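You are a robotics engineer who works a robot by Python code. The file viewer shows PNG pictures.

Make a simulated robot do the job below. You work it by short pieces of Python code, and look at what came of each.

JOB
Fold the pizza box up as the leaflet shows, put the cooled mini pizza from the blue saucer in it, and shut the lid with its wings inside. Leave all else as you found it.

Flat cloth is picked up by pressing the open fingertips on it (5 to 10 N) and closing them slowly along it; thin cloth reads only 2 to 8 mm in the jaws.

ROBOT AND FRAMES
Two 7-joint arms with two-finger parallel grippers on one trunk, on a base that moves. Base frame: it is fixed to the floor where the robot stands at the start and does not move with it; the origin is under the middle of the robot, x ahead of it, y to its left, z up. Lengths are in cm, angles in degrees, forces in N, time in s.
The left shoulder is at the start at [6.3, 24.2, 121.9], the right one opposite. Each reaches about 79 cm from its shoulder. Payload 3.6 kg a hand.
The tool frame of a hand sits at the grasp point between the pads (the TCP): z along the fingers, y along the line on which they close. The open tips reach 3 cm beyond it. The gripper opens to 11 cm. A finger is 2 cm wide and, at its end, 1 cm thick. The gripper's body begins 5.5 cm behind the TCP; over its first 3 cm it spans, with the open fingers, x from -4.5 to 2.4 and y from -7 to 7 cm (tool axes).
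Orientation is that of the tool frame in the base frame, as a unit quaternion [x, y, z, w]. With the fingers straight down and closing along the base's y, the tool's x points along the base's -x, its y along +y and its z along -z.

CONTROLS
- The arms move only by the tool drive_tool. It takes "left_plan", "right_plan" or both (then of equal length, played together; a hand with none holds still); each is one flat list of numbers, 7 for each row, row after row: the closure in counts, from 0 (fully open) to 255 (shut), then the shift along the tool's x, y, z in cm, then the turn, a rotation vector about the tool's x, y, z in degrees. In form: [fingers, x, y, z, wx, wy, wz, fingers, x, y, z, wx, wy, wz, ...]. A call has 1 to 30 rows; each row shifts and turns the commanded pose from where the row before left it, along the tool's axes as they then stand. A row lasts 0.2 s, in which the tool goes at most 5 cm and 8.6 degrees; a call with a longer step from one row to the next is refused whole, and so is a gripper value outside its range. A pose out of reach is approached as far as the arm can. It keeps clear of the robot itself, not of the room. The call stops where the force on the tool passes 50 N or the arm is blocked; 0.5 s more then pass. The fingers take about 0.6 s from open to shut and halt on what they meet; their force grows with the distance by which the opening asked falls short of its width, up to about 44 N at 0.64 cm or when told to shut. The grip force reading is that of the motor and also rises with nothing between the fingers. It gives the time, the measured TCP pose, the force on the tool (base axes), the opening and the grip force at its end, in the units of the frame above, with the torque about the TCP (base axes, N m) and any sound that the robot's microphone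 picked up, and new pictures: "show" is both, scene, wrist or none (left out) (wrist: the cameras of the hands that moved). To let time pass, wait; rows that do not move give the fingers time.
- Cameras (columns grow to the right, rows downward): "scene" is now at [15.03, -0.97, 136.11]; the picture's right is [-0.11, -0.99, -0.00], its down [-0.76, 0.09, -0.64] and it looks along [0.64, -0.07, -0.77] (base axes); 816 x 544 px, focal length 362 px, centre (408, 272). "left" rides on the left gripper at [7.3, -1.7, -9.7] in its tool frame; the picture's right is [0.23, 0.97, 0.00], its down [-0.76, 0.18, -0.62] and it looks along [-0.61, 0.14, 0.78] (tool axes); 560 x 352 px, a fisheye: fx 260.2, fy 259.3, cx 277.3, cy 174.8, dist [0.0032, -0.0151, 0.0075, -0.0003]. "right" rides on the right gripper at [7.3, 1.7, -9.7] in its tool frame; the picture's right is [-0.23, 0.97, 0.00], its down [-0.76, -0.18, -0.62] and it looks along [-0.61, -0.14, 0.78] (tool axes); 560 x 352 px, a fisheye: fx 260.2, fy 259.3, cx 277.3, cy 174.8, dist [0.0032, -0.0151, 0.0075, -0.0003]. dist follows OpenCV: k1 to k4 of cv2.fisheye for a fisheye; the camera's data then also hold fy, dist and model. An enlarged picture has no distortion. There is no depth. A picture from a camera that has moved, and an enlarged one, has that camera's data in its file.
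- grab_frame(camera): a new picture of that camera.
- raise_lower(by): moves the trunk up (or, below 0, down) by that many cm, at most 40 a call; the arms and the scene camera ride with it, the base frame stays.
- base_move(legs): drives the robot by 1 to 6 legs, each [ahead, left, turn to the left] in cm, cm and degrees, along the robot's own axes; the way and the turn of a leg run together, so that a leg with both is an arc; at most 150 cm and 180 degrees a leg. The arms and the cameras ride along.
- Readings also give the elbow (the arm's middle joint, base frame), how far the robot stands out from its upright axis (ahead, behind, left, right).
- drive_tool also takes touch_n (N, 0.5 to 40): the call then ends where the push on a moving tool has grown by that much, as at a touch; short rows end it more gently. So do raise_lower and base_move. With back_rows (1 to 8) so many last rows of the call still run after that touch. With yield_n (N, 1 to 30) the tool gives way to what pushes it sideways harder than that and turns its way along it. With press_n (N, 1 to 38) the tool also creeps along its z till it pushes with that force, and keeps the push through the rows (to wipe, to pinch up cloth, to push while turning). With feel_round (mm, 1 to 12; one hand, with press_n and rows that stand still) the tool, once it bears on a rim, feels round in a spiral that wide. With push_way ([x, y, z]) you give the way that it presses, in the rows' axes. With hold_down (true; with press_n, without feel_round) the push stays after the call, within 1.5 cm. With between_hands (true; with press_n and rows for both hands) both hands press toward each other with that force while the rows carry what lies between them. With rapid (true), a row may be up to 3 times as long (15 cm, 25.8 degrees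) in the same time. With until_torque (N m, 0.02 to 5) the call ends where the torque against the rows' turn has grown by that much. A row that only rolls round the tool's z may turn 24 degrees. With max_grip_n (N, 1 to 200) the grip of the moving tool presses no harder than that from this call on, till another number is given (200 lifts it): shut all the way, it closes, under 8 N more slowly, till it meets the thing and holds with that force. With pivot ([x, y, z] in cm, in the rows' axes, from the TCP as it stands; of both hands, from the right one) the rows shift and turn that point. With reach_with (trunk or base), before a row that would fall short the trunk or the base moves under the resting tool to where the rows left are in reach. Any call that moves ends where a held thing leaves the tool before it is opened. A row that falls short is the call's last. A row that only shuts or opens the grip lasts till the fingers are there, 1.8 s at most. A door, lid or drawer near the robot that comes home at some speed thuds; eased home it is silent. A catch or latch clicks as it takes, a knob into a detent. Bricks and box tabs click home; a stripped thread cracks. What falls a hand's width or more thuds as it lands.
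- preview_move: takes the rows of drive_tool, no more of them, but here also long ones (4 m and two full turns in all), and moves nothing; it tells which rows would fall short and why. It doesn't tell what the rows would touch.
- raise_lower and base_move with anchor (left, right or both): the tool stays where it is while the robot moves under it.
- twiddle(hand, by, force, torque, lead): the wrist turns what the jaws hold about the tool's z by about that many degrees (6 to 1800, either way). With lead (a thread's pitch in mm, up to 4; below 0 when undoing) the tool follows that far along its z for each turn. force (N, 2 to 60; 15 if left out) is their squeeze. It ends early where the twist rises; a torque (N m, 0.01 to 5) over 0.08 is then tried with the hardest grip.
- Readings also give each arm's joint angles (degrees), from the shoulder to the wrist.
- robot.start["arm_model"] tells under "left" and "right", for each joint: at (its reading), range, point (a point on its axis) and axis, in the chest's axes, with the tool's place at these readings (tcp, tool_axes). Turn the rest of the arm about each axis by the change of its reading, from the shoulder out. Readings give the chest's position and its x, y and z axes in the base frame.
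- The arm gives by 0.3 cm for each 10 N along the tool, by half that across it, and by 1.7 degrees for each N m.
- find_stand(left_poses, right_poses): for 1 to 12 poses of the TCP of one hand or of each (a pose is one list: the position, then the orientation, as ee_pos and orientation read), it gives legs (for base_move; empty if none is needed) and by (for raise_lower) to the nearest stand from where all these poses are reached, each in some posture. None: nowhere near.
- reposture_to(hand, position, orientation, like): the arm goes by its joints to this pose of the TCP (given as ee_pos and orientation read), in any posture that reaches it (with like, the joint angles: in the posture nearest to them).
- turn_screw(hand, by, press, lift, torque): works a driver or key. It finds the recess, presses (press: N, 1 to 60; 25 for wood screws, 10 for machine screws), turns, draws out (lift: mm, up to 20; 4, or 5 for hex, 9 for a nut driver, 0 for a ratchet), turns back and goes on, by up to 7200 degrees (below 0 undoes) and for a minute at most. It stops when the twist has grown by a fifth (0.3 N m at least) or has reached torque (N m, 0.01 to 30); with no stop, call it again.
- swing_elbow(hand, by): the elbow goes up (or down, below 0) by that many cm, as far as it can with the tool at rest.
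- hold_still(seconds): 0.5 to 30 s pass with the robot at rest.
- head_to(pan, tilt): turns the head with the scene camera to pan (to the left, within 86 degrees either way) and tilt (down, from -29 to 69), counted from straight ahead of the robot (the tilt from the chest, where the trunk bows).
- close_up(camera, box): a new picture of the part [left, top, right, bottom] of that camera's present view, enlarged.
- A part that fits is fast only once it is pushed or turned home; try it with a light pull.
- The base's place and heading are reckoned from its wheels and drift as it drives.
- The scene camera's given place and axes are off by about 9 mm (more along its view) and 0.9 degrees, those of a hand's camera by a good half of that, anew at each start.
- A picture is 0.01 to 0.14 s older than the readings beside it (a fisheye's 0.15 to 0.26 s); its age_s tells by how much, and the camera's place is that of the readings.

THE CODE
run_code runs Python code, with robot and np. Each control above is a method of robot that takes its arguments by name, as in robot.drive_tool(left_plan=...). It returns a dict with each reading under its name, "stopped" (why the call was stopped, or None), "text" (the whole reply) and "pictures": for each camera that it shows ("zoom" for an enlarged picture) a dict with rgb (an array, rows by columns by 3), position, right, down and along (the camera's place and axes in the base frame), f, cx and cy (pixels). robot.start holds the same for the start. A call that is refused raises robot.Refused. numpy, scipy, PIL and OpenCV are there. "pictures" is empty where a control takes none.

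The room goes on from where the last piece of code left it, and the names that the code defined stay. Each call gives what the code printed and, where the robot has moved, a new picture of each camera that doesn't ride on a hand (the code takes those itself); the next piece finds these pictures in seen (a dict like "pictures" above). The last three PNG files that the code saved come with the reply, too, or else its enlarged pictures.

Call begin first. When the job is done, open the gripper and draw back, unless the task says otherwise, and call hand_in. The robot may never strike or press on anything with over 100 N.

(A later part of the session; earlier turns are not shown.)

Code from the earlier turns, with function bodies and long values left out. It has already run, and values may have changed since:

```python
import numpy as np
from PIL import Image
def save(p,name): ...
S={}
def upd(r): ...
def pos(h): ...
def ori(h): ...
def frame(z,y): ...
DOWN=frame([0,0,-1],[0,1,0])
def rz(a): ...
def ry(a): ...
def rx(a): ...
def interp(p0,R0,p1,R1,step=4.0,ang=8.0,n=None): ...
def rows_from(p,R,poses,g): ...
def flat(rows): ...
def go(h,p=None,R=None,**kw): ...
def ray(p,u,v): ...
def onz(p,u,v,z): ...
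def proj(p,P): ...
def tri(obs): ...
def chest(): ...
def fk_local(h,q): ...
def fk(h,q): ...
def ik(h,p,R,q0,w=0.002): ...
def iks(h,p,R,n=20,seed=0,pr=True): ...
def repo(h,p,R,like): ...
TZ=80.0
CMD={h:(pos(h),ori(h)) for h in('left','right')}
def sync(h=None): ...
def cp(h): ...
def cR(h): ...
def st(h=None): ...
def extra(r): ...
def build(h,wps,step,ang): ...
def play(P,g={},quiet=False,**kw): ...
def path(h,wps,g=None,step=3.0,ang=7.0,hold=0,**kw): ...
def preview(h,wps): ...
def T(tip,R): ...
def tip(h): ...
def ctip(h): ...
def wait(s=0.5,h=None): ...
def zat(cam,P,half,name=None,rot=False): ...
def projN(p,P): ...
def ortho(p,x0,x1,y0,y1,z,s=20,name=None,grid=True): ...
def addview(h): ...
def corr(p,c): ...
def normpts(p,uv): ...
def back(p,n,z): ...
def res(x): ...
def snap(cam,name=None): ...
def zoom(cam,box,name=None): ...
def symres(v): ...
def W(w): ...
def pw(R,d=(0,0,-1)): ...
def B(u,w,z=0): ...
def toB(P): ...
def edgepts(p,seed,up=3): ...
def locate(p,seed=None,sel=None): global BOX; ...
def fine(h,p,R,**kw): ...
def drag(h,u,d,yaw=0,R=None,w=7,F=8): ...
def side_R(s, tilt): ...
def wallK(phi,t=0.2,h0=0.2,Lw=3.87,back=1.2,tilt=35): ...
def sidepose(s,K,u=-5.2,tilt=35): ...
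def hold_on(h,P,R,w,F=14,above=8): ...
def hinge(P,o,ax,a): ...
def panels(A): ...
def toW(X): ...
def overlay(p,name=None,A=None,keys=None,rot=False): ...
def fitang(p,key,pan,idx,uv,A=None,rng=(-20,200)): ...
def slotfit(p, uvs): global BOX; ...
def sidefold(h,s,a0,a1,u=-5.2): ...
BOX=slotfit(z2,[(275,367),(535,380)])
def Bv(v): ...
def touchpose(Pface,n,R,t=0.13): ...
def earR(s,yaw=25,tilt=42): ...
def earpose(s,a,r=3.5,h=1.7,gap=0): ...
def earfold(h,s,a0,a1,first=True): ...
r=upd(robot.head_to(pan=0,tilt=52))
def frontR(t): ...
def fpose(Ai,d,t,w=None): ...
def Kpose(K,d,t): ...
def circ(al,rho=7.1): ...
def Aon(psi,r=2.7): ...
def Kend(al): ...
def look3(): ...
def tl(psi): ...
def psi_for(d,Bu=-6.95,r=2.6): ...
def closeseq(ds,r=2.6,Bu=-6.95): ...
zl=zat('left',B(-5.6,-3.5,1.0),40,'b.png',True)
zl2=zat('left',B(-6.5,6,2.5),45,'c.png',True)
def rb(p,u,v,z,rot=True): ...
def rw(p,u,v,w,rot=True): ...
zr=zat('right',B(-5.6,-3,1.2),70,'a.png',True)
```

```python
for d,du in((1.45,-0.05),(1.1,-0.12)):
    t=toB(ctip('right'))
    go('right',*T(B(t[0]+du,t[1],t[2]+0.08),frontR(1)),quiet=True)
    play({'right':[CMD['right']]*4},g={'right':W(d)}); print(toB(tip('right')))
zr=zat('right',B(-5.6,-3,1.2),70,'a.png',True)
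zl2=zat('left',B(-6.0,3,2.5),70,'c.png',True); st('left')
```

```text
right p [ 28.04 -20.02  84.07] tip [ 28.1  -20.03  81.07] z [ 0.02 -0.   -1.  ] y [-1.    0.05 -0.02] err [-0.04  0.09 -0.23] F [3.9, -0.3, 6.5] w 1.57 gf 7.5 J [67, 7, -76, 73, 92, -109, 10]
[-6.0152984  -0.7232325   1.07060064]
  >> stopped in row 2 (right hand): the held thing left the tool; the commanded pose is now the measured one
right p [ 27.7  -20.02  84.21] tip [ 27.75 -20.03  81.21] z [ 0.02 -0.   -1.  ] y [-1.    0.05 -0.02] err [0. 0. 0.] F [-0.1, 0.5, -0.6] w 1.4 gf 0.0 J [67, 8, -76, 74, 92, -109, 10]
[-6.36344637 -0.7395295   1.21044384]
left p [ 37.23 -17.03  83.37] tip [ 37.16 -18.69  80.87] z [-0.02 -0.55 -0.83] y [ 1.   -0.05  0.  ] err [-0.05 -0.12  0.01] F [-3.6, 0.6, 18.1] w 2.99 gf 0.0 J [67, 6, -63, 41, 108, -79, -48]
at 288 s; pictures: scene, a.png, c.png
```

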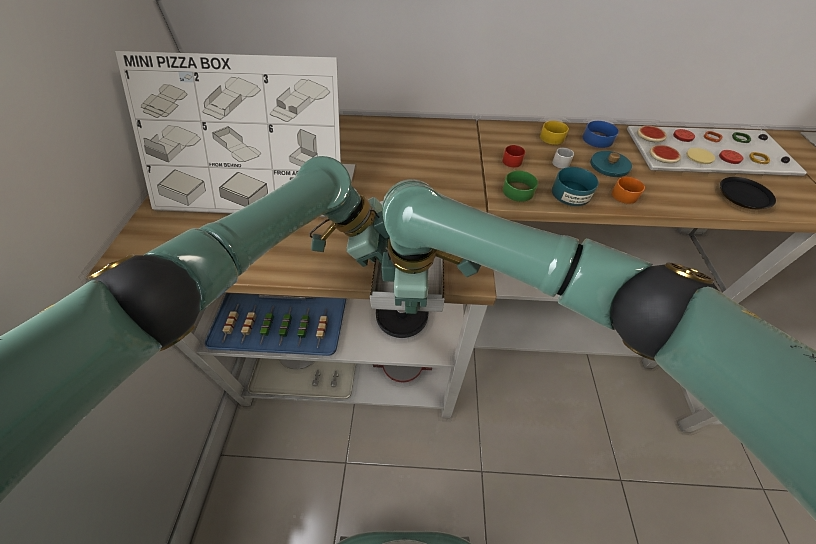

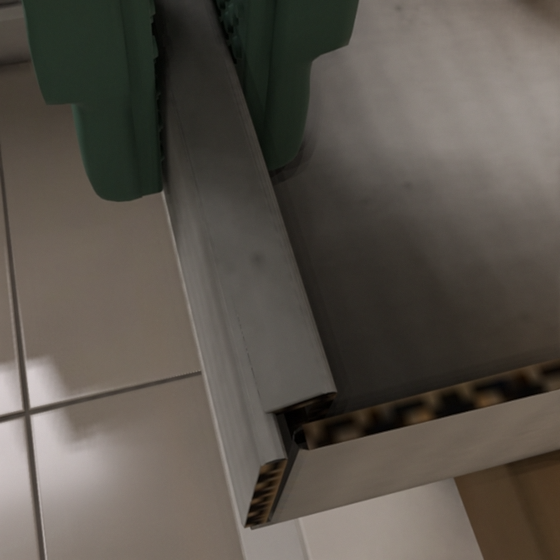

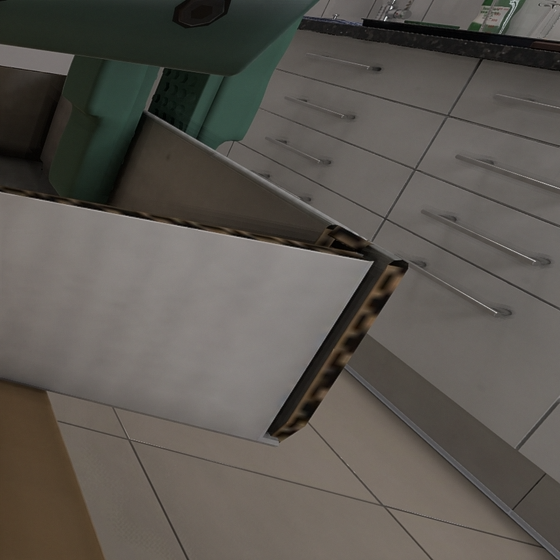

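```python
print(r.keys())
r=play({'right':[CMD['right']]*4},g={'right':W(1.0)}); print(r['text']); print(toB(tip('right')))
zr=zat('right',B(-5.6,-3,1.2),70,'a.png',True)
zl2=zat('left',B(-6.0,3,2.5),70,'c.png',True)
```

```text
dict_keys(['stopped', 'text', 'time_s', 'left_ee_pos', 'left_orientation', 'left_wrist_force', 'left_moment', 'left_width', 'left_finger_force', 'left_joint angles', 'left_elbow', 'right_ee_pos', 'right_orientation', 'right_wrist_force', 'right_moment', 'right_width', 'right_finger_force', 'right_joint angles', 'right_elbow', 'trunk travel left (down, up)', 'robot x, y, heading', 'stands out', 'chest position', 'chest axes', 'head pan, tilt', 'pictures'])
right p [ 27.72 -20.01  84.24] tip [ 27.77 -20.02  81.24] z [ 0.02 -0.   -1.  ] y [-1.    0.05 -0.02] err [0.02 0.01 0.03] F [-0.4, 0.0, -0.3] w 1.05 gf 1.5 J [67, 8, -76, 74, 92, -109, 10]
time_s: 288.5
left_ee_pos: [37.24, -17.03, 83.37]
left_orientation: [0.693, 0.661, -0.208, 0.2]
left_wrist_force: [-4.0, 0.0, 16.9]
left_mean force: [-3.71, -0.04, 17.38]
left_still pressing with: 17
left_moment: [-0.15, 0.16, -0.04]
left_width: 2.99
left_finger_force: 0.1
left_joint angles: [66.9, 6.1, -63.3, 41.4, 107.7, -79.2, -48.2]
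left_elbow: [12.48, 6.01, 105.35]
right_ee_pos: [27.72, -20.01, 84.24]
right_orientation: [-0.69, 0.724, -0.007, 0.005]
right_wrist_force: [-0.4, 0.0, -0.3]
right_mean force: [-0.71, -0.1, -0.05]
right_moment: [0.01, 0.01, 0.0]
right_width: 1.05
right_finger_force: 1.5
right_joint angles: [66.6, 7.5, -75.6, 73.9, 92.0, -109.0, 10.1]
right_elbow: [12.01, -44.34, 104.76]
right joints allow a turn about the tool's z of: [160.0, -180.0]
trunk travel left (down, up): [-31.8, 44.5]
robot x, y, heading: [-21.85, -18.74, -0.0]
stands out: [65.5, 30.6, 32.7, 32.5]
chest position: [-17.35, -18.88, 120.52]
chest axes: [[0.9914, -0.0025, -0.1308], [0.0025, 1.0, 0.0], [0.1308, -0.0003, 0.9914]]
head pan, tilt: [-0.1, 52.1]
[-6.34394117 -0.72859573  1.24044384]
at 289 s; pictures: scene, a.png, c.png
```

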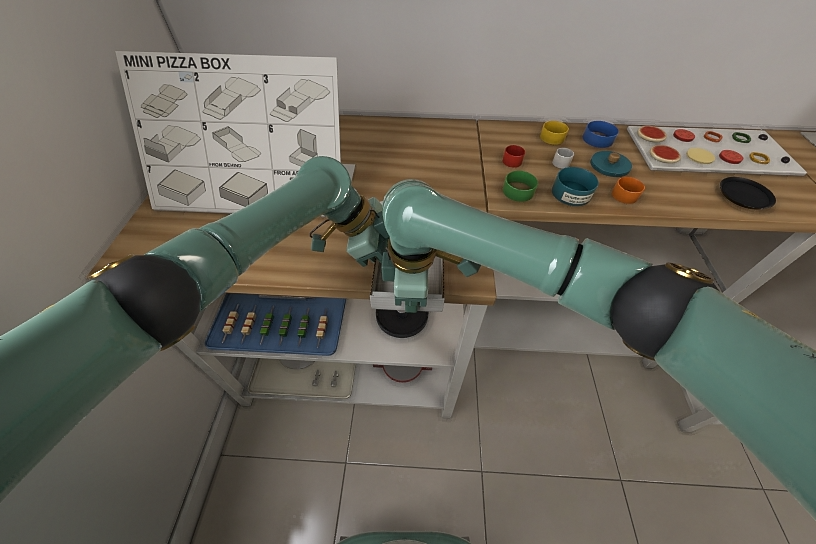

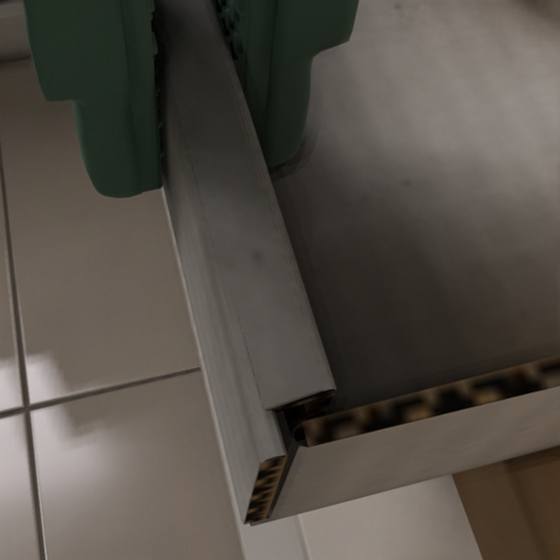

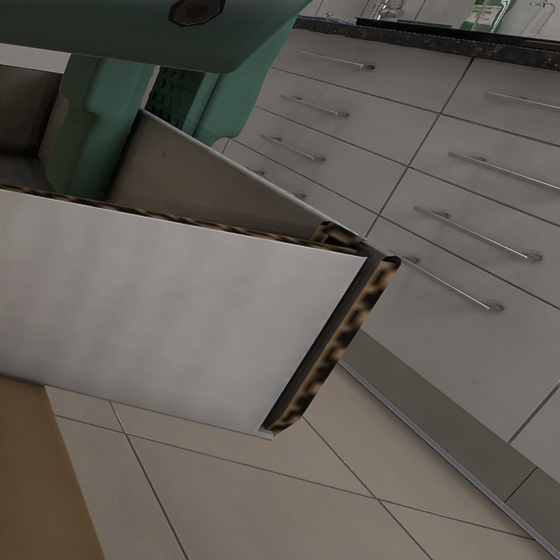

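```python
print([k for k in S if k not in r])
r=play({'right':[CMD['right']]*4},g={'right':W(2.2)})
zl2=zat('left',B(-6.0,3,2.5),70,'c.png',True)
go('right',cp('right')+[0,0,5],step=1)
go('right',*T(B(-12,-14,8),rz(BOX[2])*ry(-15)*rz(90)*DOWN))
z=zat('scene',B(-4,0,2),60,'a.png')
zl=zat('left',B(-5.6,-3.5,1.5),50,'b.png',True)
```

```text
['arm_model', 'left hand out of reach, approached as far as the arm can', "left joints allow a turn about the tool's z of", 'right hand out of reach, approached as far as the arm can', 'stopped in row 8 (right hand)', 'stopped in row 6 (right hand)', 'stopped in row 5 (right hand)', 'stopped in row 4 (right hand)', 'stopped in row 5 (left hand)', 'right_still pressing with', 'stopped in row 4 (left hand)', 'stopped in row 14 (right hand)', 'stopped in row 2 (right hand)']
right p [ 27.69 -20.    84.23] tip [ 27.74 -20.01  81.23] z [ 0.02 -0.   -1.  ] y [-1.    0.05 -0.02] err [-0.01  0.02  0.02] F [-0.7, -0.5, 1.5] w 2.22 gf 0.0 J [66, 8, -76, 74, 92, -109, 10]
right p [ 27.86 -20.08  89.07] tip [ 27.92 -20.09  86.07] z [ 0.02 -0.   -1.  ] y [-1.    0.05 -0.02] err [ 0.16 -0.06 -0.14] F [0.4, -0.3, -0.1] w 2.22 gf 0.0 J [72, 9, -75, 79, 100, -115, 16]
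right p [ 20.84 -33.2   90.72] tip [ 21.61 -33.24  87.82] z [ 0.26 -0.01 -0.97] y [-0.97  0.05 -0.26] err [ 0.12 -0.23 -0.18] F [-0.7, 0.7, 0.0] w 2.22 gf 0.0 J [65, 39, -76, 121, 89, -115, 27]
at 293 s; pictures: scene, c.png, a.png, b.png
```

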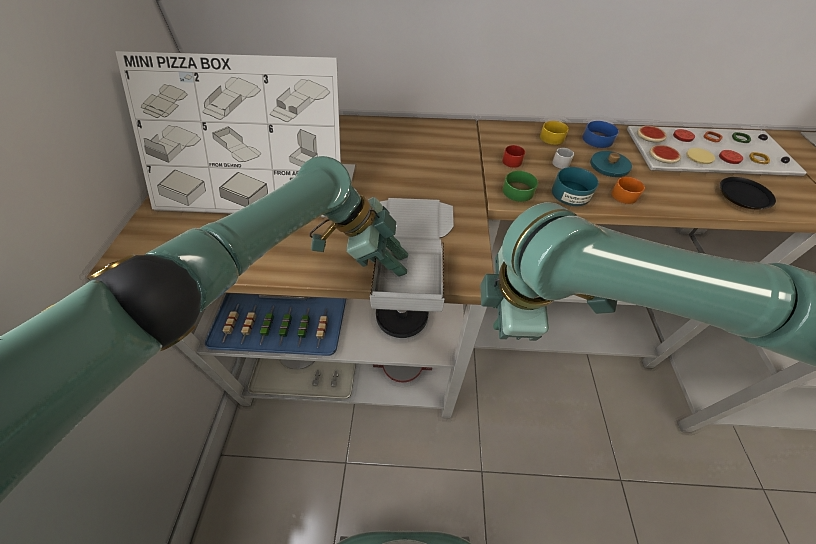

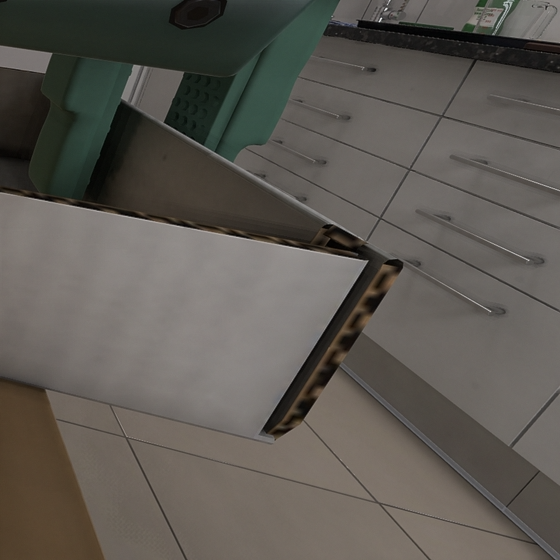

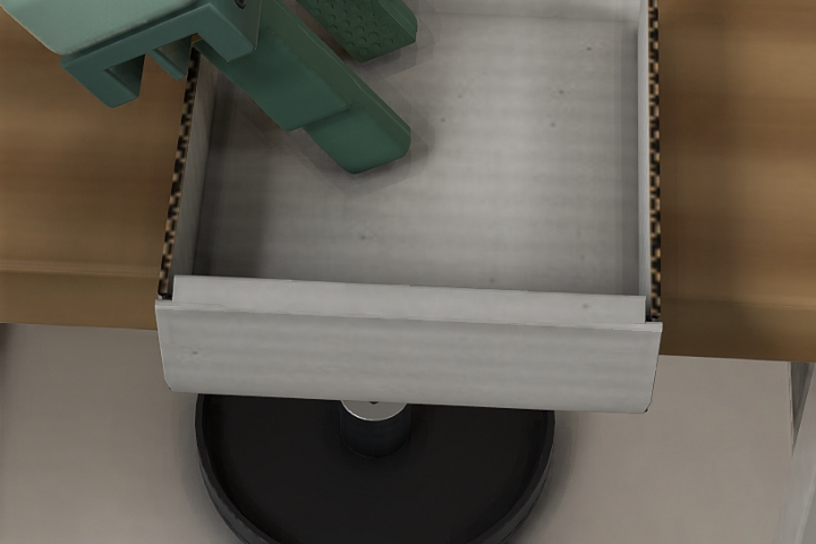

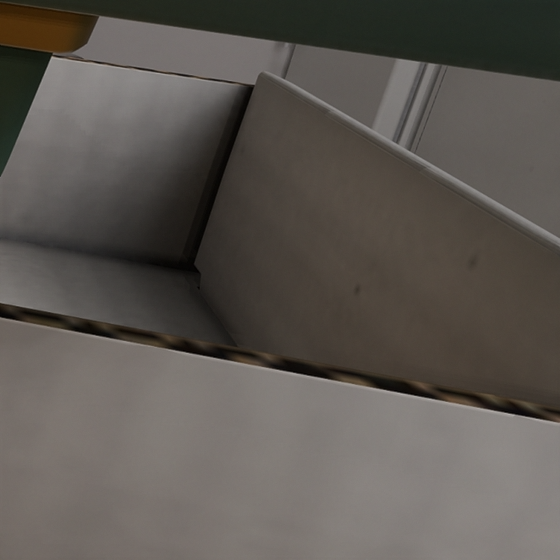

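```python
path('left',[(cp('left')+[0,0.3,6],None),T(B(2.0,-5,6.5),side_R(1,25))],step=1.5,hold=2)
p=snap('left'); 
zl=zat('left',B(-5.6,0,1.0),110,'a.png',True)
zl1=zat('left',B(-5.6,3.3,0.5),45,'b.png',True)
zl2=zat('left',B(-5.6,-3.3,0.5),45,'c.png',True)
print(toB(zl['position']))
```

```text
left p [ 35.9  -23.45  88.27] tip [ 35.84 -24.7   85.54] z [-0.02 -0.42 -0.91] y [ 1.   -0.05  0.  ] err [-0.06 -0.04 -0.95] F [0.4, -0.1, 0.0] w 2.99 gf 0.0 J [73, 0, -69, 47, 103, -86, -28]
[ 0.48014814  6.8077329  13.96211747]
at 295 s; pictures: scene, a.png, b.png, c.png
```

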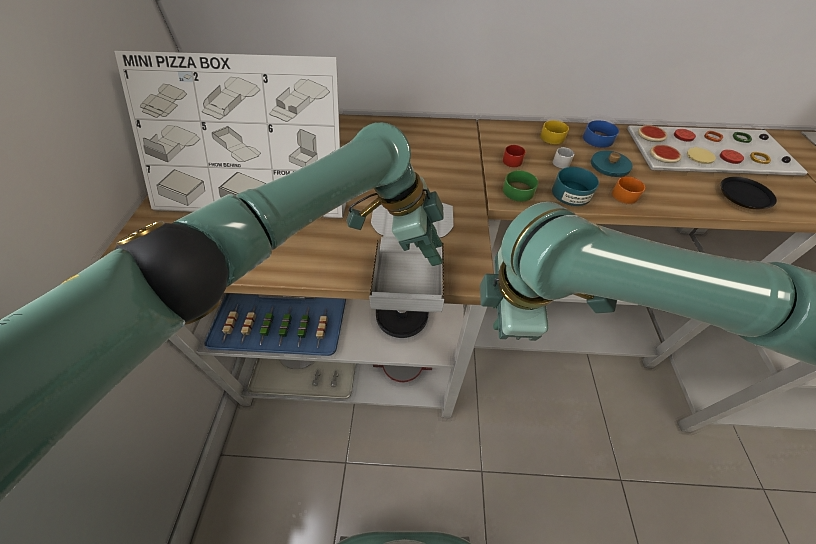

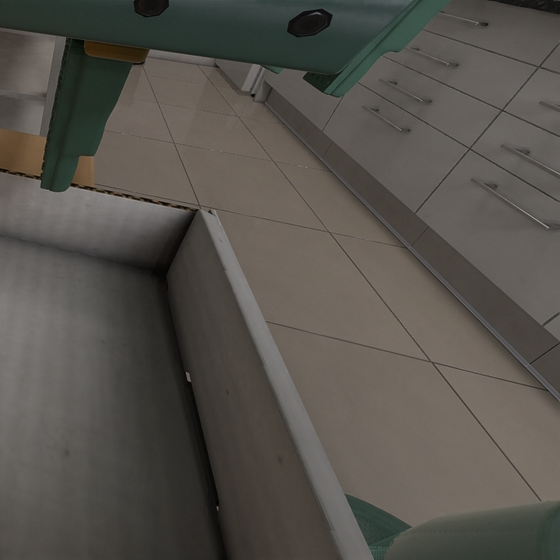

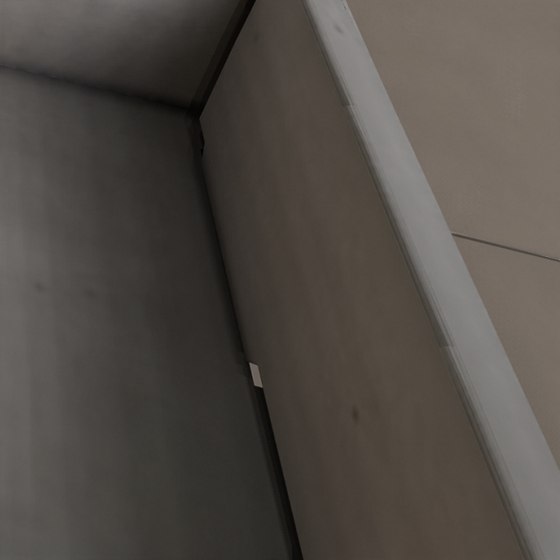

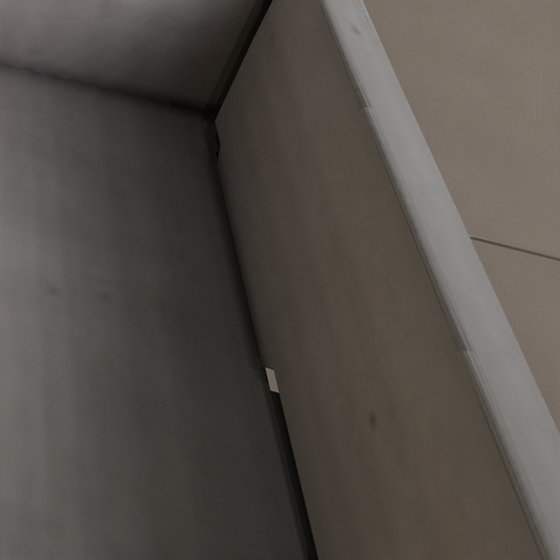

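```python
sync()
hold_on('left',B(2.9,1.2,0),side_R(1,33),3.0,F=17,above=8)
path('right',[T(B(-6.45,-0.8,7.5),frontR(0))],g=255,hold=2)
fine('right',*T(B(-6.45,-0.8,5.3),frontR(0)))
r=path('right',[T(B(-6.45,-0.8,3.6),frontR(0))],step=0.15,touch_n=3); print(toB(tip('right')))
zl2=zat('left',B(-6.0,3,2.5),70,'a.png',True)
r=path('right',[(cp('right'),None)],hold=6,press_n=10); print(toB(tip('right')))
zl2=zat('left',B(-6.0,3,2.5),70,'b.png',True); st('left')
```

```text
>> stopped in row 4 (left hand): the force on the tool changed by as much as was asked; the commanded pose now lies on the row's line, as far along as the tool got
left p [ 37.1  -16.73  83.26] tip [ 37.02 -18.39  80.76] z [-0.03 -0.55 -0.83] y [ 1.   -0.05 -0.  ] err [0. 0. 0.] F [-4.4, 2.7, 17.7] w 3.01 gf 0.1 J [66, 6, -62, 42, 107, -80, -48]
right p [ 27.5  -20.11  90.53] tip [ 27.5  -20.1   87.53] z [ 0.  0. -1.] y [-1.    0.05 -0.  ] err [-0.16 -0.02  0.03] F [0.8, -0.8, -0.3] w 0.0 gf 30.8 J [74, 10, -76, 80, 104, -116, 18]
right p [ 27.69 -20.17  88.33] tip [ 27.69 -20.17  85.33] z [ 0.  0. -1.] y [-1.    0.05 -0.  ] err [ 0.03 -0.08  0.03] F [-0.2, -0.1, 0.7] w 0.0 gf 31.0 J [72, 9, -76, 78, 100, -114, 15]
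  >> stopped in row 10 (right hand): the force on the tool changed by as much as was asked; the commanded pose now lies on the row's line, as far along as the tool got
right p [ 27.62 -19.95  87.32] tip [ 27.62 -19.95  84.32] z [ 0.  0. -1.] y [-1.    0.05 -0.  ] err [0. 0. 0.] F [-0.2, -0.9, 0.1] w 0.0 gf 31.4 J [71, 8, -76, 77, 99, -113, 14]
[-6.49360605 -0.66174877  4.320006  ]
right p [ 27.7  -20.04  87.29] tip [ 27.72 -20.04  84.29] z [ 0.01  0.   -1.  ] y [-1.    0.05 -0.01] err [0. 0. 0.] F [0.0, 1.1, 10.7] w 0.0 gf 30.9 J [70, 8, -76, 77, 98, -112, 14]
[-6.39246782 -0.74745657  4.29007809]
left p [ 37.25 -16.76  83.26] tip [ 37.18 -18.42  80.76] z [-0.02 -0.55 -0.83] y [ 1.   -0.05  0.  ] err [ 0.15 -0.03  0.  ] F [-0.4, 1.6, 15.5] w 3.01 gf 0.1 J [66, 6, -62, 42, 107, -80, -48]
at 307 s; pictures: scene, a.png, b.png
```

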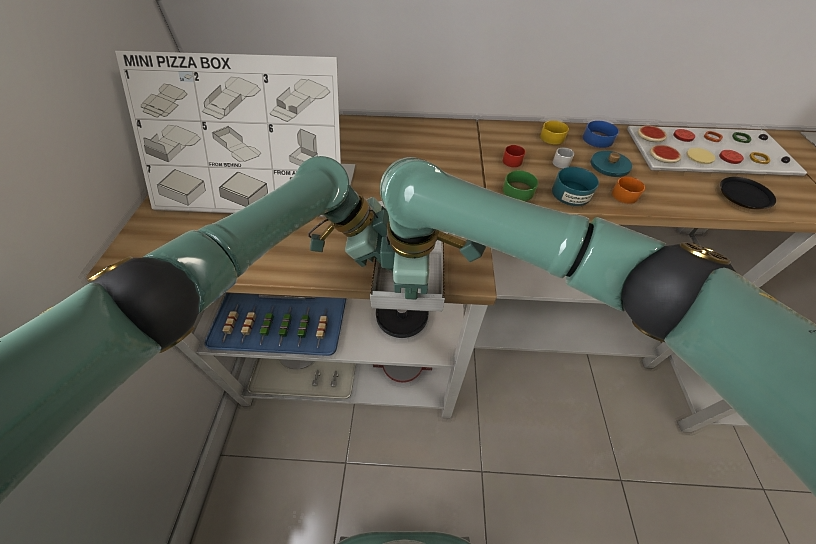

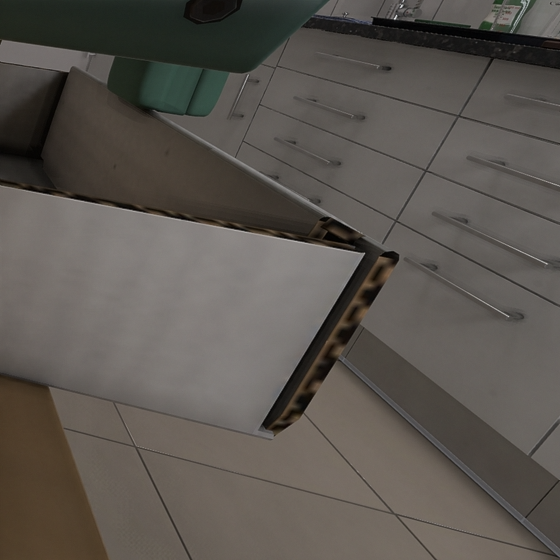

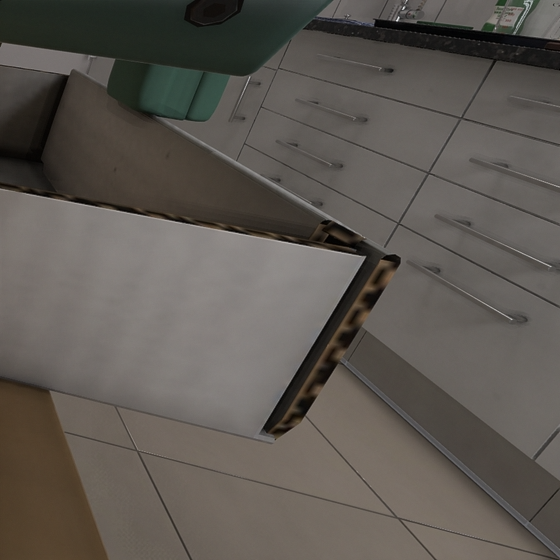

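```python
print('spine in top',rw(zl2,329,221,5.8),'spine out top',rw(zl2,366,240,5.8),'front top',rw(zl2,393,254,6.24),rw(zl2,400,261,6.24),'side top',rw(zl2,365,257,6.3),'base bottom',rw(zl2,272,443,6.15))
r=path('right',[(cp('right'),None)],hold=8,press_n=20); print(toB(tip('right')))
zl2=zat('left',B(-6.0,3,2.5),70,'b.png',True); st('left')
print('spine in top',rw(zl2,329,221,5.8))
```

```text
spine in top [-6.06  5.8   4.34] spine out top [-6.66  5.8   4.13] front top [-6.65  6.24  4.16] [-6.78  6.24  4.07] side top [-6.28  6.3   4.05] base bottom [-6.64  6.15  0.13]
right p [ 27.7  -20.02  87.26] tip [ 27.73 -20.02  84.26] z [ 0.01 -0.   -1.  ] y [-1.    0.05 -0.01] err [0. 0. 0.] F [-1.1, -3.8, 19.1] w 0.0 gf 30.8 J [70, 8, -76, 77, 98, -112, 14]
[-6.38908561 -0.73167525  4.26010796]
left p [ 37.25 -16.76  83.25] tip [ 37.18 -18.42  80.76] z [-0.02 -0.55 -0.83] y [ 1.   -0.05  0.  ] err [ 0.15 -0.03 -0.01] F [1.0, 2.5, 16.7] w 3.01 gf 0.0 J [66, 6, -62, 42, 107, -80, -48]
spine in top [-6.07  5.8   4.32]
at 309 s; pictures: scene, b.png
```

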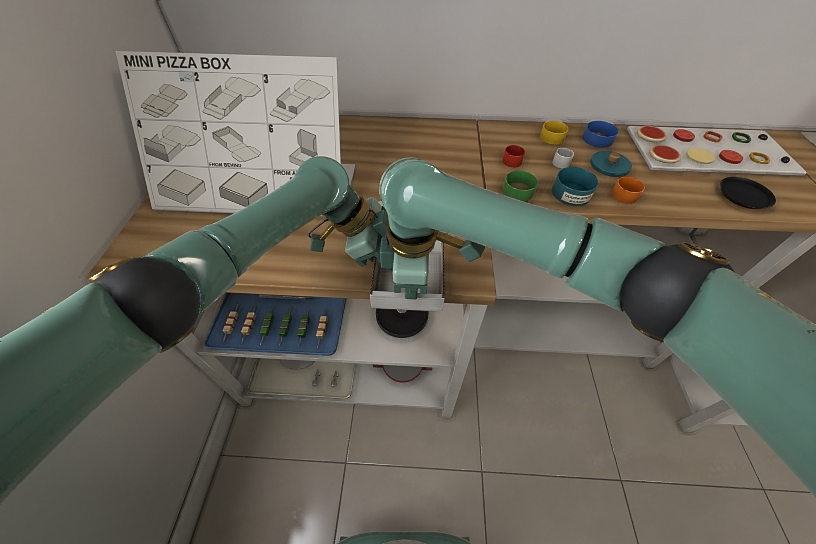

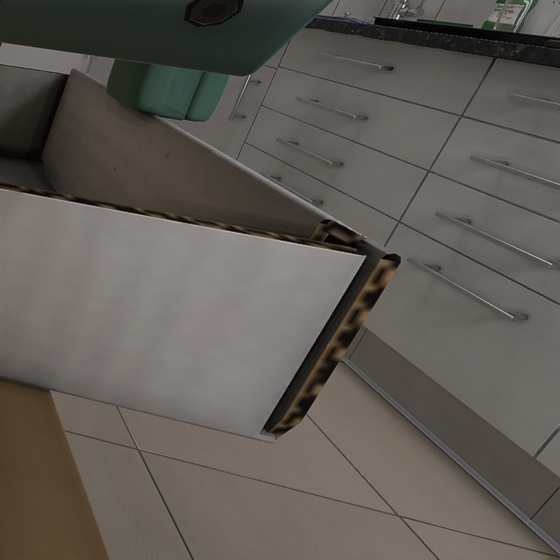

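```python
go('right',cp('right')+[0,0,4],step=1); sync('right')
wp=[T(B(-14,-12,7),side_R(-1,30)),T(B(-14,-10,0),side_R(-1,70)),T(B(-12.5,-6,-5),side_R(-1,95))]
for P,R in wp:
    q,e=ik('right',P,R,np.array(S['right_joint angles']));print(q.round(),round(e,2),fk('right',q)[2][[3,5]].round().tolist())
preview('right',wp)
```

```text
right p [ 27.71 -20.15  90.54] tip [ 27.72 -20.15  87.54] z [ 0.  0. -1.] y [-1.    0.05 -0.  ] err [ 0.01 -0.13 -0.72] F [0.1, 0.2, 0.6] w 0.0 gf 31.1 J [74, 9, -76, 80, 104, -116, 18]
[ 47.  47. -55. 115. 100. -87.  -8.] 0.0 [[1.0, -64.0, 103.0], [19.0, -42.0, 106.0]]
[ 18.  33. -29.  87. 127. -75. -68.] 0.01 [[-8.0, -59.0, 94.0], [19.0, -50.0, 88.0]]
[  29.    7.  -12.   33.  145. -110.  -91.] 0.0 [[-1.0, -46.0, 92.0], [20.0, -47.0, 73.0]]
every row is in reach
at 311 s; pictures: scene
```

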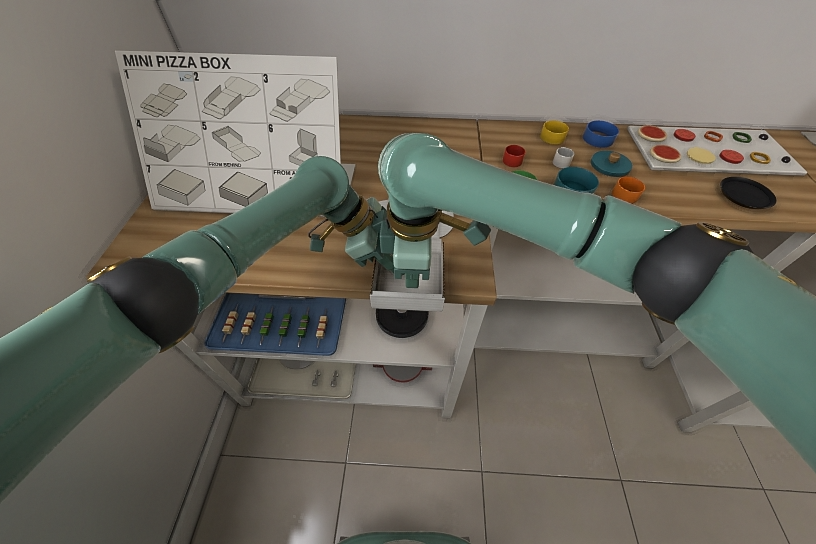

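```python
path('right',wp,hold=2,step=2.5)
p=snap('right'); Image.fromarray(np.ascontiguousarray(p['rgb'][::-1,::-1])).save('a.png')
zr=zat('right',B(-5.85,-3.3,0),40,'b.png',True)
zr2=zat('right',B(-5.85,3.3,0),30,'c.png',True)
print(toB(zr['position']))
```

```text
right p [ 21.13 -27.88  74.74] tip [ 21.27 -24.9   75.01] z [0.05 0.99 0.09] y [-1.    0.05  0.  ] err [-0.1  0.1  0. ] F [0.4, 0.3, 0.4] w 0.0 gf 31.4 J [31, 11, -26, 32, 157, -105, -95]
[-14.00709634 -17.19059268 -13.38779851]
at 314 s; pictures: scene, a.png, b.png, c.png
```

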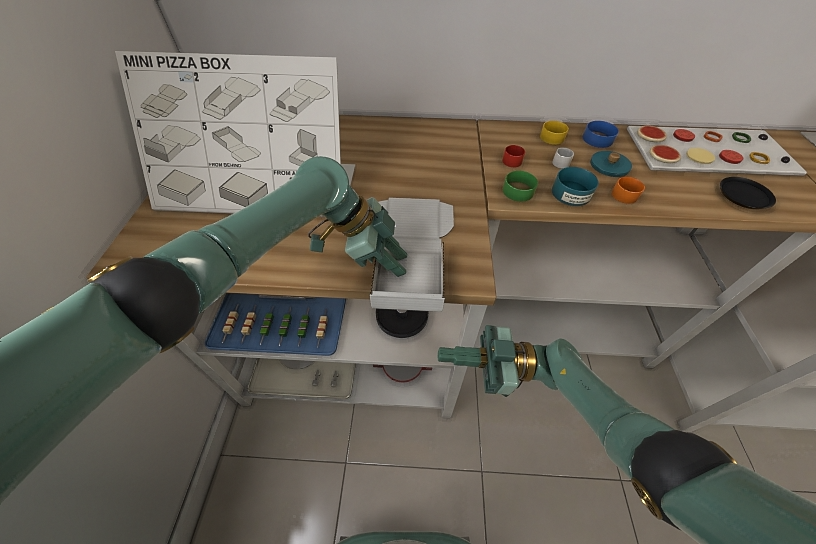

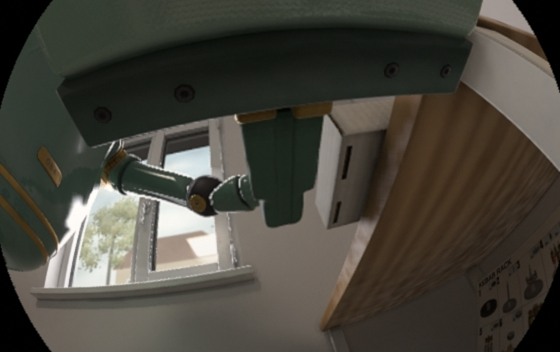

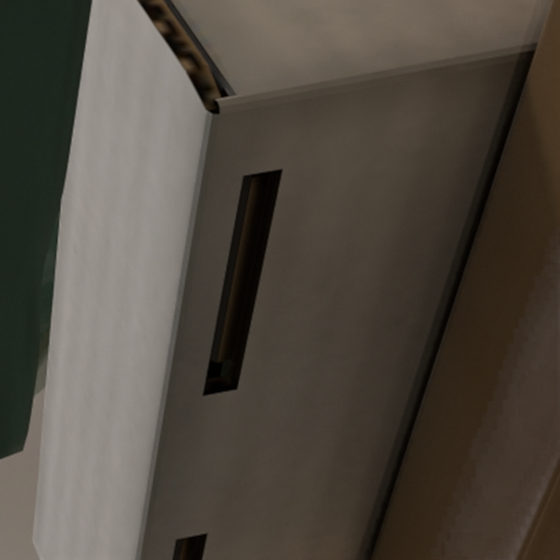

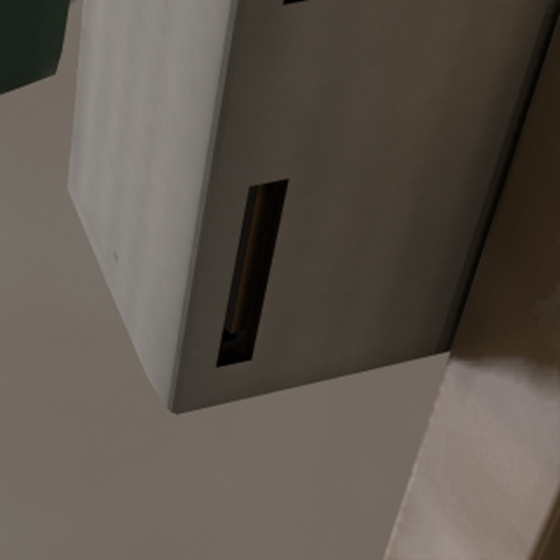

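```python
def bright(p,name,g=0.5,rot=True,k=1.0):
    im=p['rgb'][::-1,::-1] if rot else p['rgb']
    Image.fromarray((np.clip((im/255.*k)**g,0,1)*255).astype(np.uint8)).save(name)
zs_=[zat('right',B(-5.85,-3.3,0),26) for i in range(4)]
zr=dict(zs_[0]);zr['rgb']=np.mean([z['rgb'] for z in zs_],0);bright(zr,'a.png',0.55,k=2.2)
zs_=[zat('right',B(-5.85,3.3,0),22) for i in range(4)]
zr2=dict(zs_[0]);zr2['rgb']=np.mean([z['rgb'] for z in zs_],0);bright(zr2,'b.png',0.55,k=2.2)
```

```text
at 314 s; pictures: a.png, b.png
```

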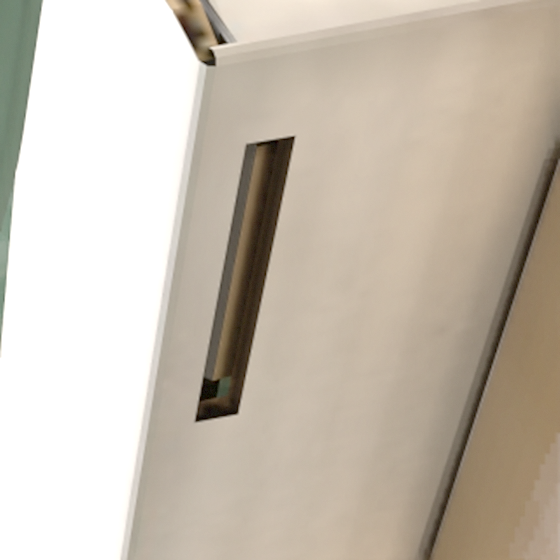

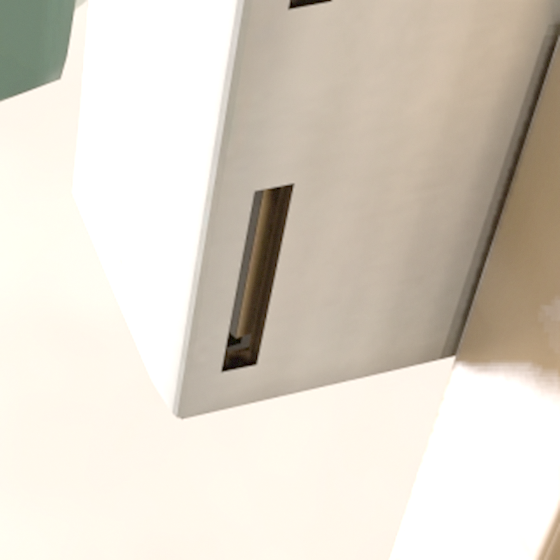

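```python
path('right',[wp[1],wp[0],T(B(-6.35,-0.8,7.5),frontR(0))],g=W(2.4),hold=2,step=2.5)
fine('right',*T(B(-6.35,-0.8,5.5),frontR(0)))
go('right',*T(B(-6.35,-0.8,1.0),frontR(0)),step=0.5,touch_n=4,hold=1)
fine('right',*T(B(-6.35,-0.8,0.9),frontR(0)))
for d in(1.15,0.8):
    r=play({'right':[CMD['right']]*5},g={'right':W(d)}); print(toB(tip('right')))
zl2=zat('left',B(-6.0,3,2.5),70,'b.png',True); st('left')
zr=zat('right',B(-5.6,-3,1.2),70,'a.png',True)
```

```text
right p [ 27.96 -20.09  90.57] tip [ 27.93 -20.11  87.57] z [-0.01 -0.01 -1.  ] y [-1.    0.05  0.01] err [0.2  0.   0.07] F [0.5, 0.8, -0.1] w 2.4 gf 0.0 J [71, 8, -71, 78, 104, -122, 18]
right p [ 27.74 -20.05  88.54] tip [ 27.74 -20.04  85.54] z [ 0.  0. -1.] y [-1.    0.05  0.  ] err [-0.02  0.04  0.04] F [-0.4, 0.5, -0.1] w 2.4 gf 0.1 J [68, 8, -71, 78, 99, -119, 16]
right p [ 27.56 -19.82  83.67] tip [ 27.56 -19.81  80.67] z [ 0.  0. -1.] y [-1.    0.05  0.  ] err [-0.2   0.27 -0.33] F [0.2, -0.5, 0.4] w 2.4 gf 0.1 J [64, 6, -72, 73, 91, -112, 10]
right p [ 27.91 -20.19  84.  ] tip [ 27.91 -20.18  81.  ] z [ 0.  0. -1.] y [-1.    0.05  0.  ] err [ 0.15 -0.1   0.1 ] F [0.2, -0.8, 1.0] w 2.4 gf 0.0 J [64, 7, -71, 73, 91, -112, 9]
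right p [ 27.92 -20.15  84.03] tip [ 27.93 -20.16  81.03] z [ 0. -0. -1.] y [-1.    0.05 -0.  ] err [ 0.16 -0.06  0.13] F [0.1, 0.4, 0.3] w 1.2 gf 0.3 J [64, 7, -71, 73, 91, -113, 10]
[-6.17995538 -0.85997566  1.03002399]
right p [ 27.9  -20.15  84.  ] tip [ 27.91 -20.16  81.  ] z [ 0. -0. -1.] y [-1.    0.05 -0.  ] err [ 0.14 -0.06  0.1 ] F [1.4, -0.9, 1.5] w 0.92 gf 3.9 J [64, 7, -71, 73, 91, -113, 10]
[-6.19993304 -0.86092059  1.00002399]
left p [ 37.28 -16.8   83.26] tip [ 37.19 -18.46  80.76] z [-0.03 -0.55 -0.83] y [ 1.   -0.05 -0.  ] err [ 0.18 -0.07  0.  ] F [-1.1, 1.7, 17.1] w 3.01 gf 0.0 J [66, 6, -62, 42, 107, -80, -48]
at 326 s; pictures: scene, b.png, a.png
```

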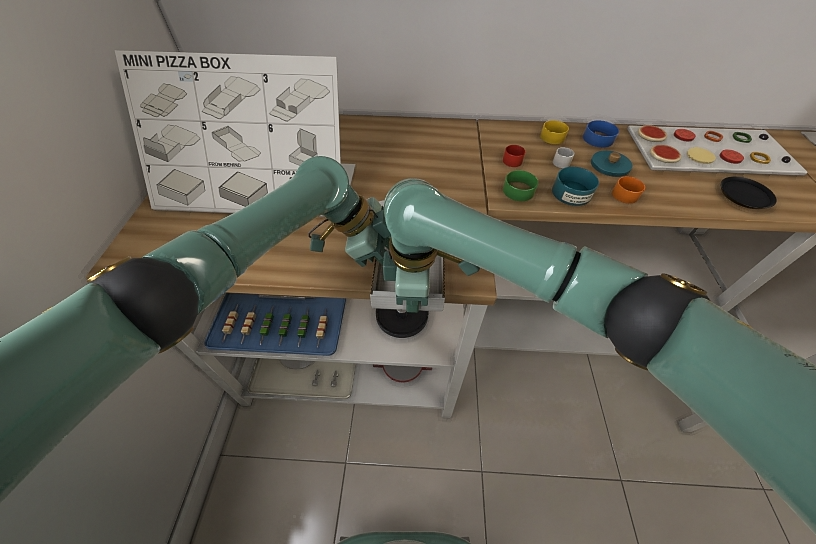

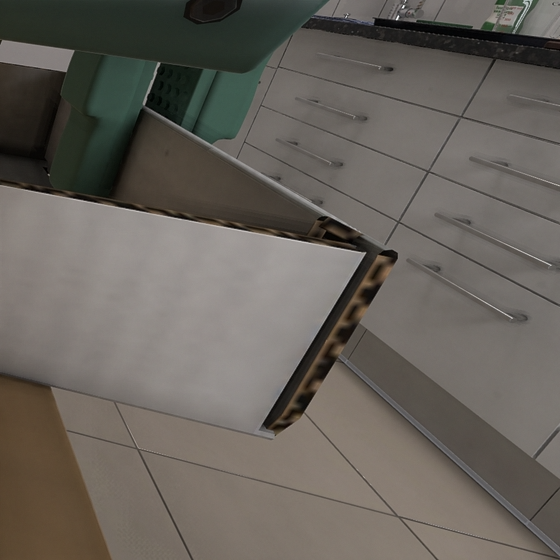

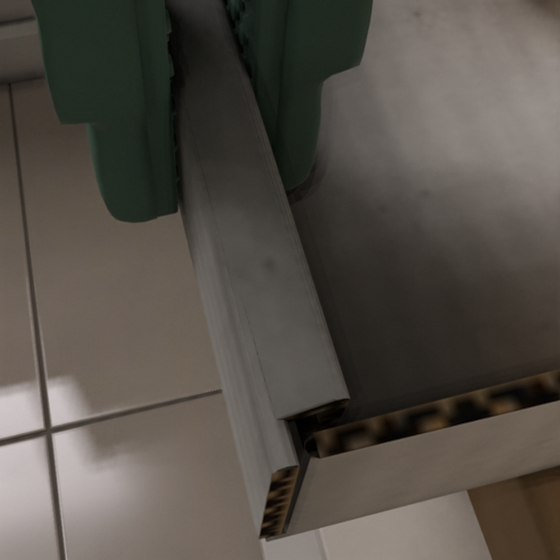

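```python
r=play({'right':[CMD['right']]*6},g={'right':W(0.45)}); print(toB(tip('right'))); print([k for k in r if not k.startswith(('left','right'))])
zl2=zat('left',B(-6.0,3,2.5),70,'b.png',True); st('left')
zr=zat('right',B(-5.6,-3,1.2),70,'a.png',True)
```

```text
right p [ 27.89 -20.15  84.01] tip [ 27.89 -20.15  81.01] z [ 0. -0. -1.] y [-1.    0.05 -0.  ] err [ 0.13 -0.06  0.11] F [3.2, 0.0, 0.1] w 0.87 gf 26.9 J [64, 7, -71, 73, 91, -113, 10]
[-6.21426126 -0.85725068  1.010006  ]
['stopped', 'text', 'time_s', 'trunk travel left (down, up)', 'robot x, y, heading', 'stands out', 'chest position', 'chest axes', 'head pan, tilt', 'pictures']
left p [ 37.28 -16.8   83.26] tip [ 37.19 -18.47  80.77] z [-0.03 -0.56 -0.83] y [ 1.   -0.05 -0.  ] err [ 0.18 -0.07  0.  ] F [-1.7, 0.4, 16.7] w 3.01 gf 0.0 J [66, 6, -62, 42, 107, -80, -48]
at 327 s; pictures: scene, b.png, a.png
```

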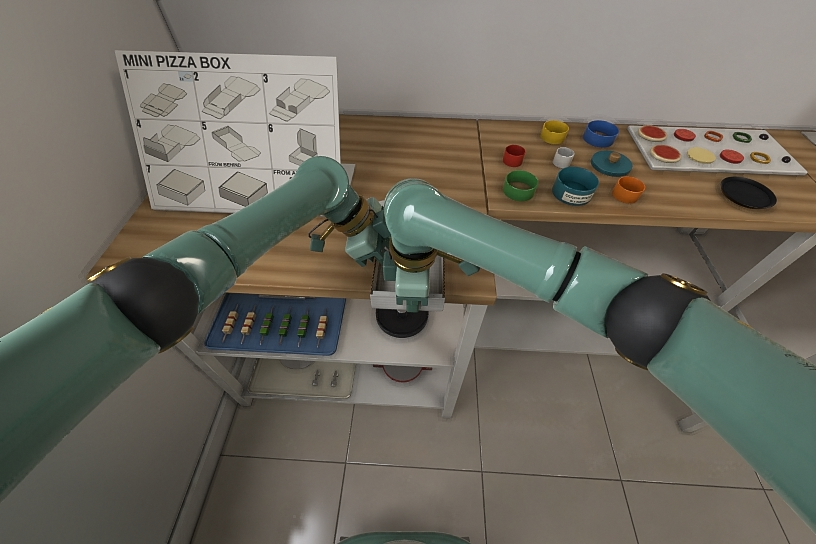

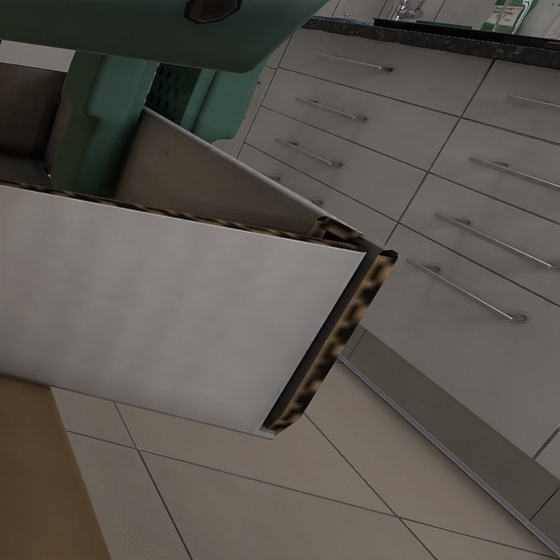

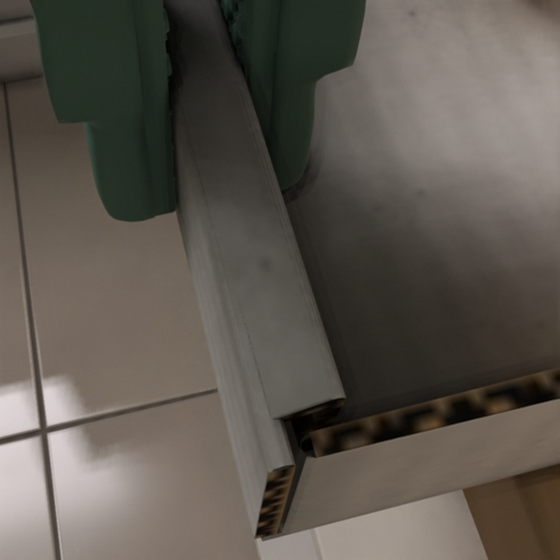

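```python
r=play({'right':[CMD['right']]*5},g={'right':255},max_grip_n=14)
r=go('right',cp('right')+[0,0,-0.45],step=0.08,hold=3); print(toB(tip('right')))
zl2=zat('left',B(-6.0,3,2.5),70,'b.png',True); st('left')
zr=zat('right',B(-5.6,-3,1.2),70,'a.png',True)
```

```text
right p [ 27.89 -20.16  84.01] tip [ 27.89 -20.17  81.01] z [ 0. -0. -1.] y [-1.    0.05 -0.  ] err [ 0.13 -0.07  0.11] F [2.5, 0.2, 0.4] w 0.87 gf 27.2 J [64, 7, -71, 73, 91, -113, 10]
right p [ 27.88 -20.15  83.99] tip [ 27.89 -20.16  80.99] z [ 0. -0. -1.] y [-1.    0.05 -0.  ] err [ 0.12 -0.06  0.54] F [0.4, -1.9, 11.4] w 0.87 gf 27.0 J [64, 7, -71, 73, 91, -113, 10]
[-6.21992273 -0.86187749  0.99002399]
left p [ 37.27 -16.8   83.26] tip [ 37.2  -18.46  80.76] z [-0.02 -0.55 -0.83] y [ 1.   -0.05  0.  ] err [ 0.17 -0.07  0.  ] F [1.1, 0.0, 15.8] w 3.01 gf 0.0 J [66, 6, -62, 42, 107, -80, -48]
at 331 s; pictures: scene, b.png, a.png
```

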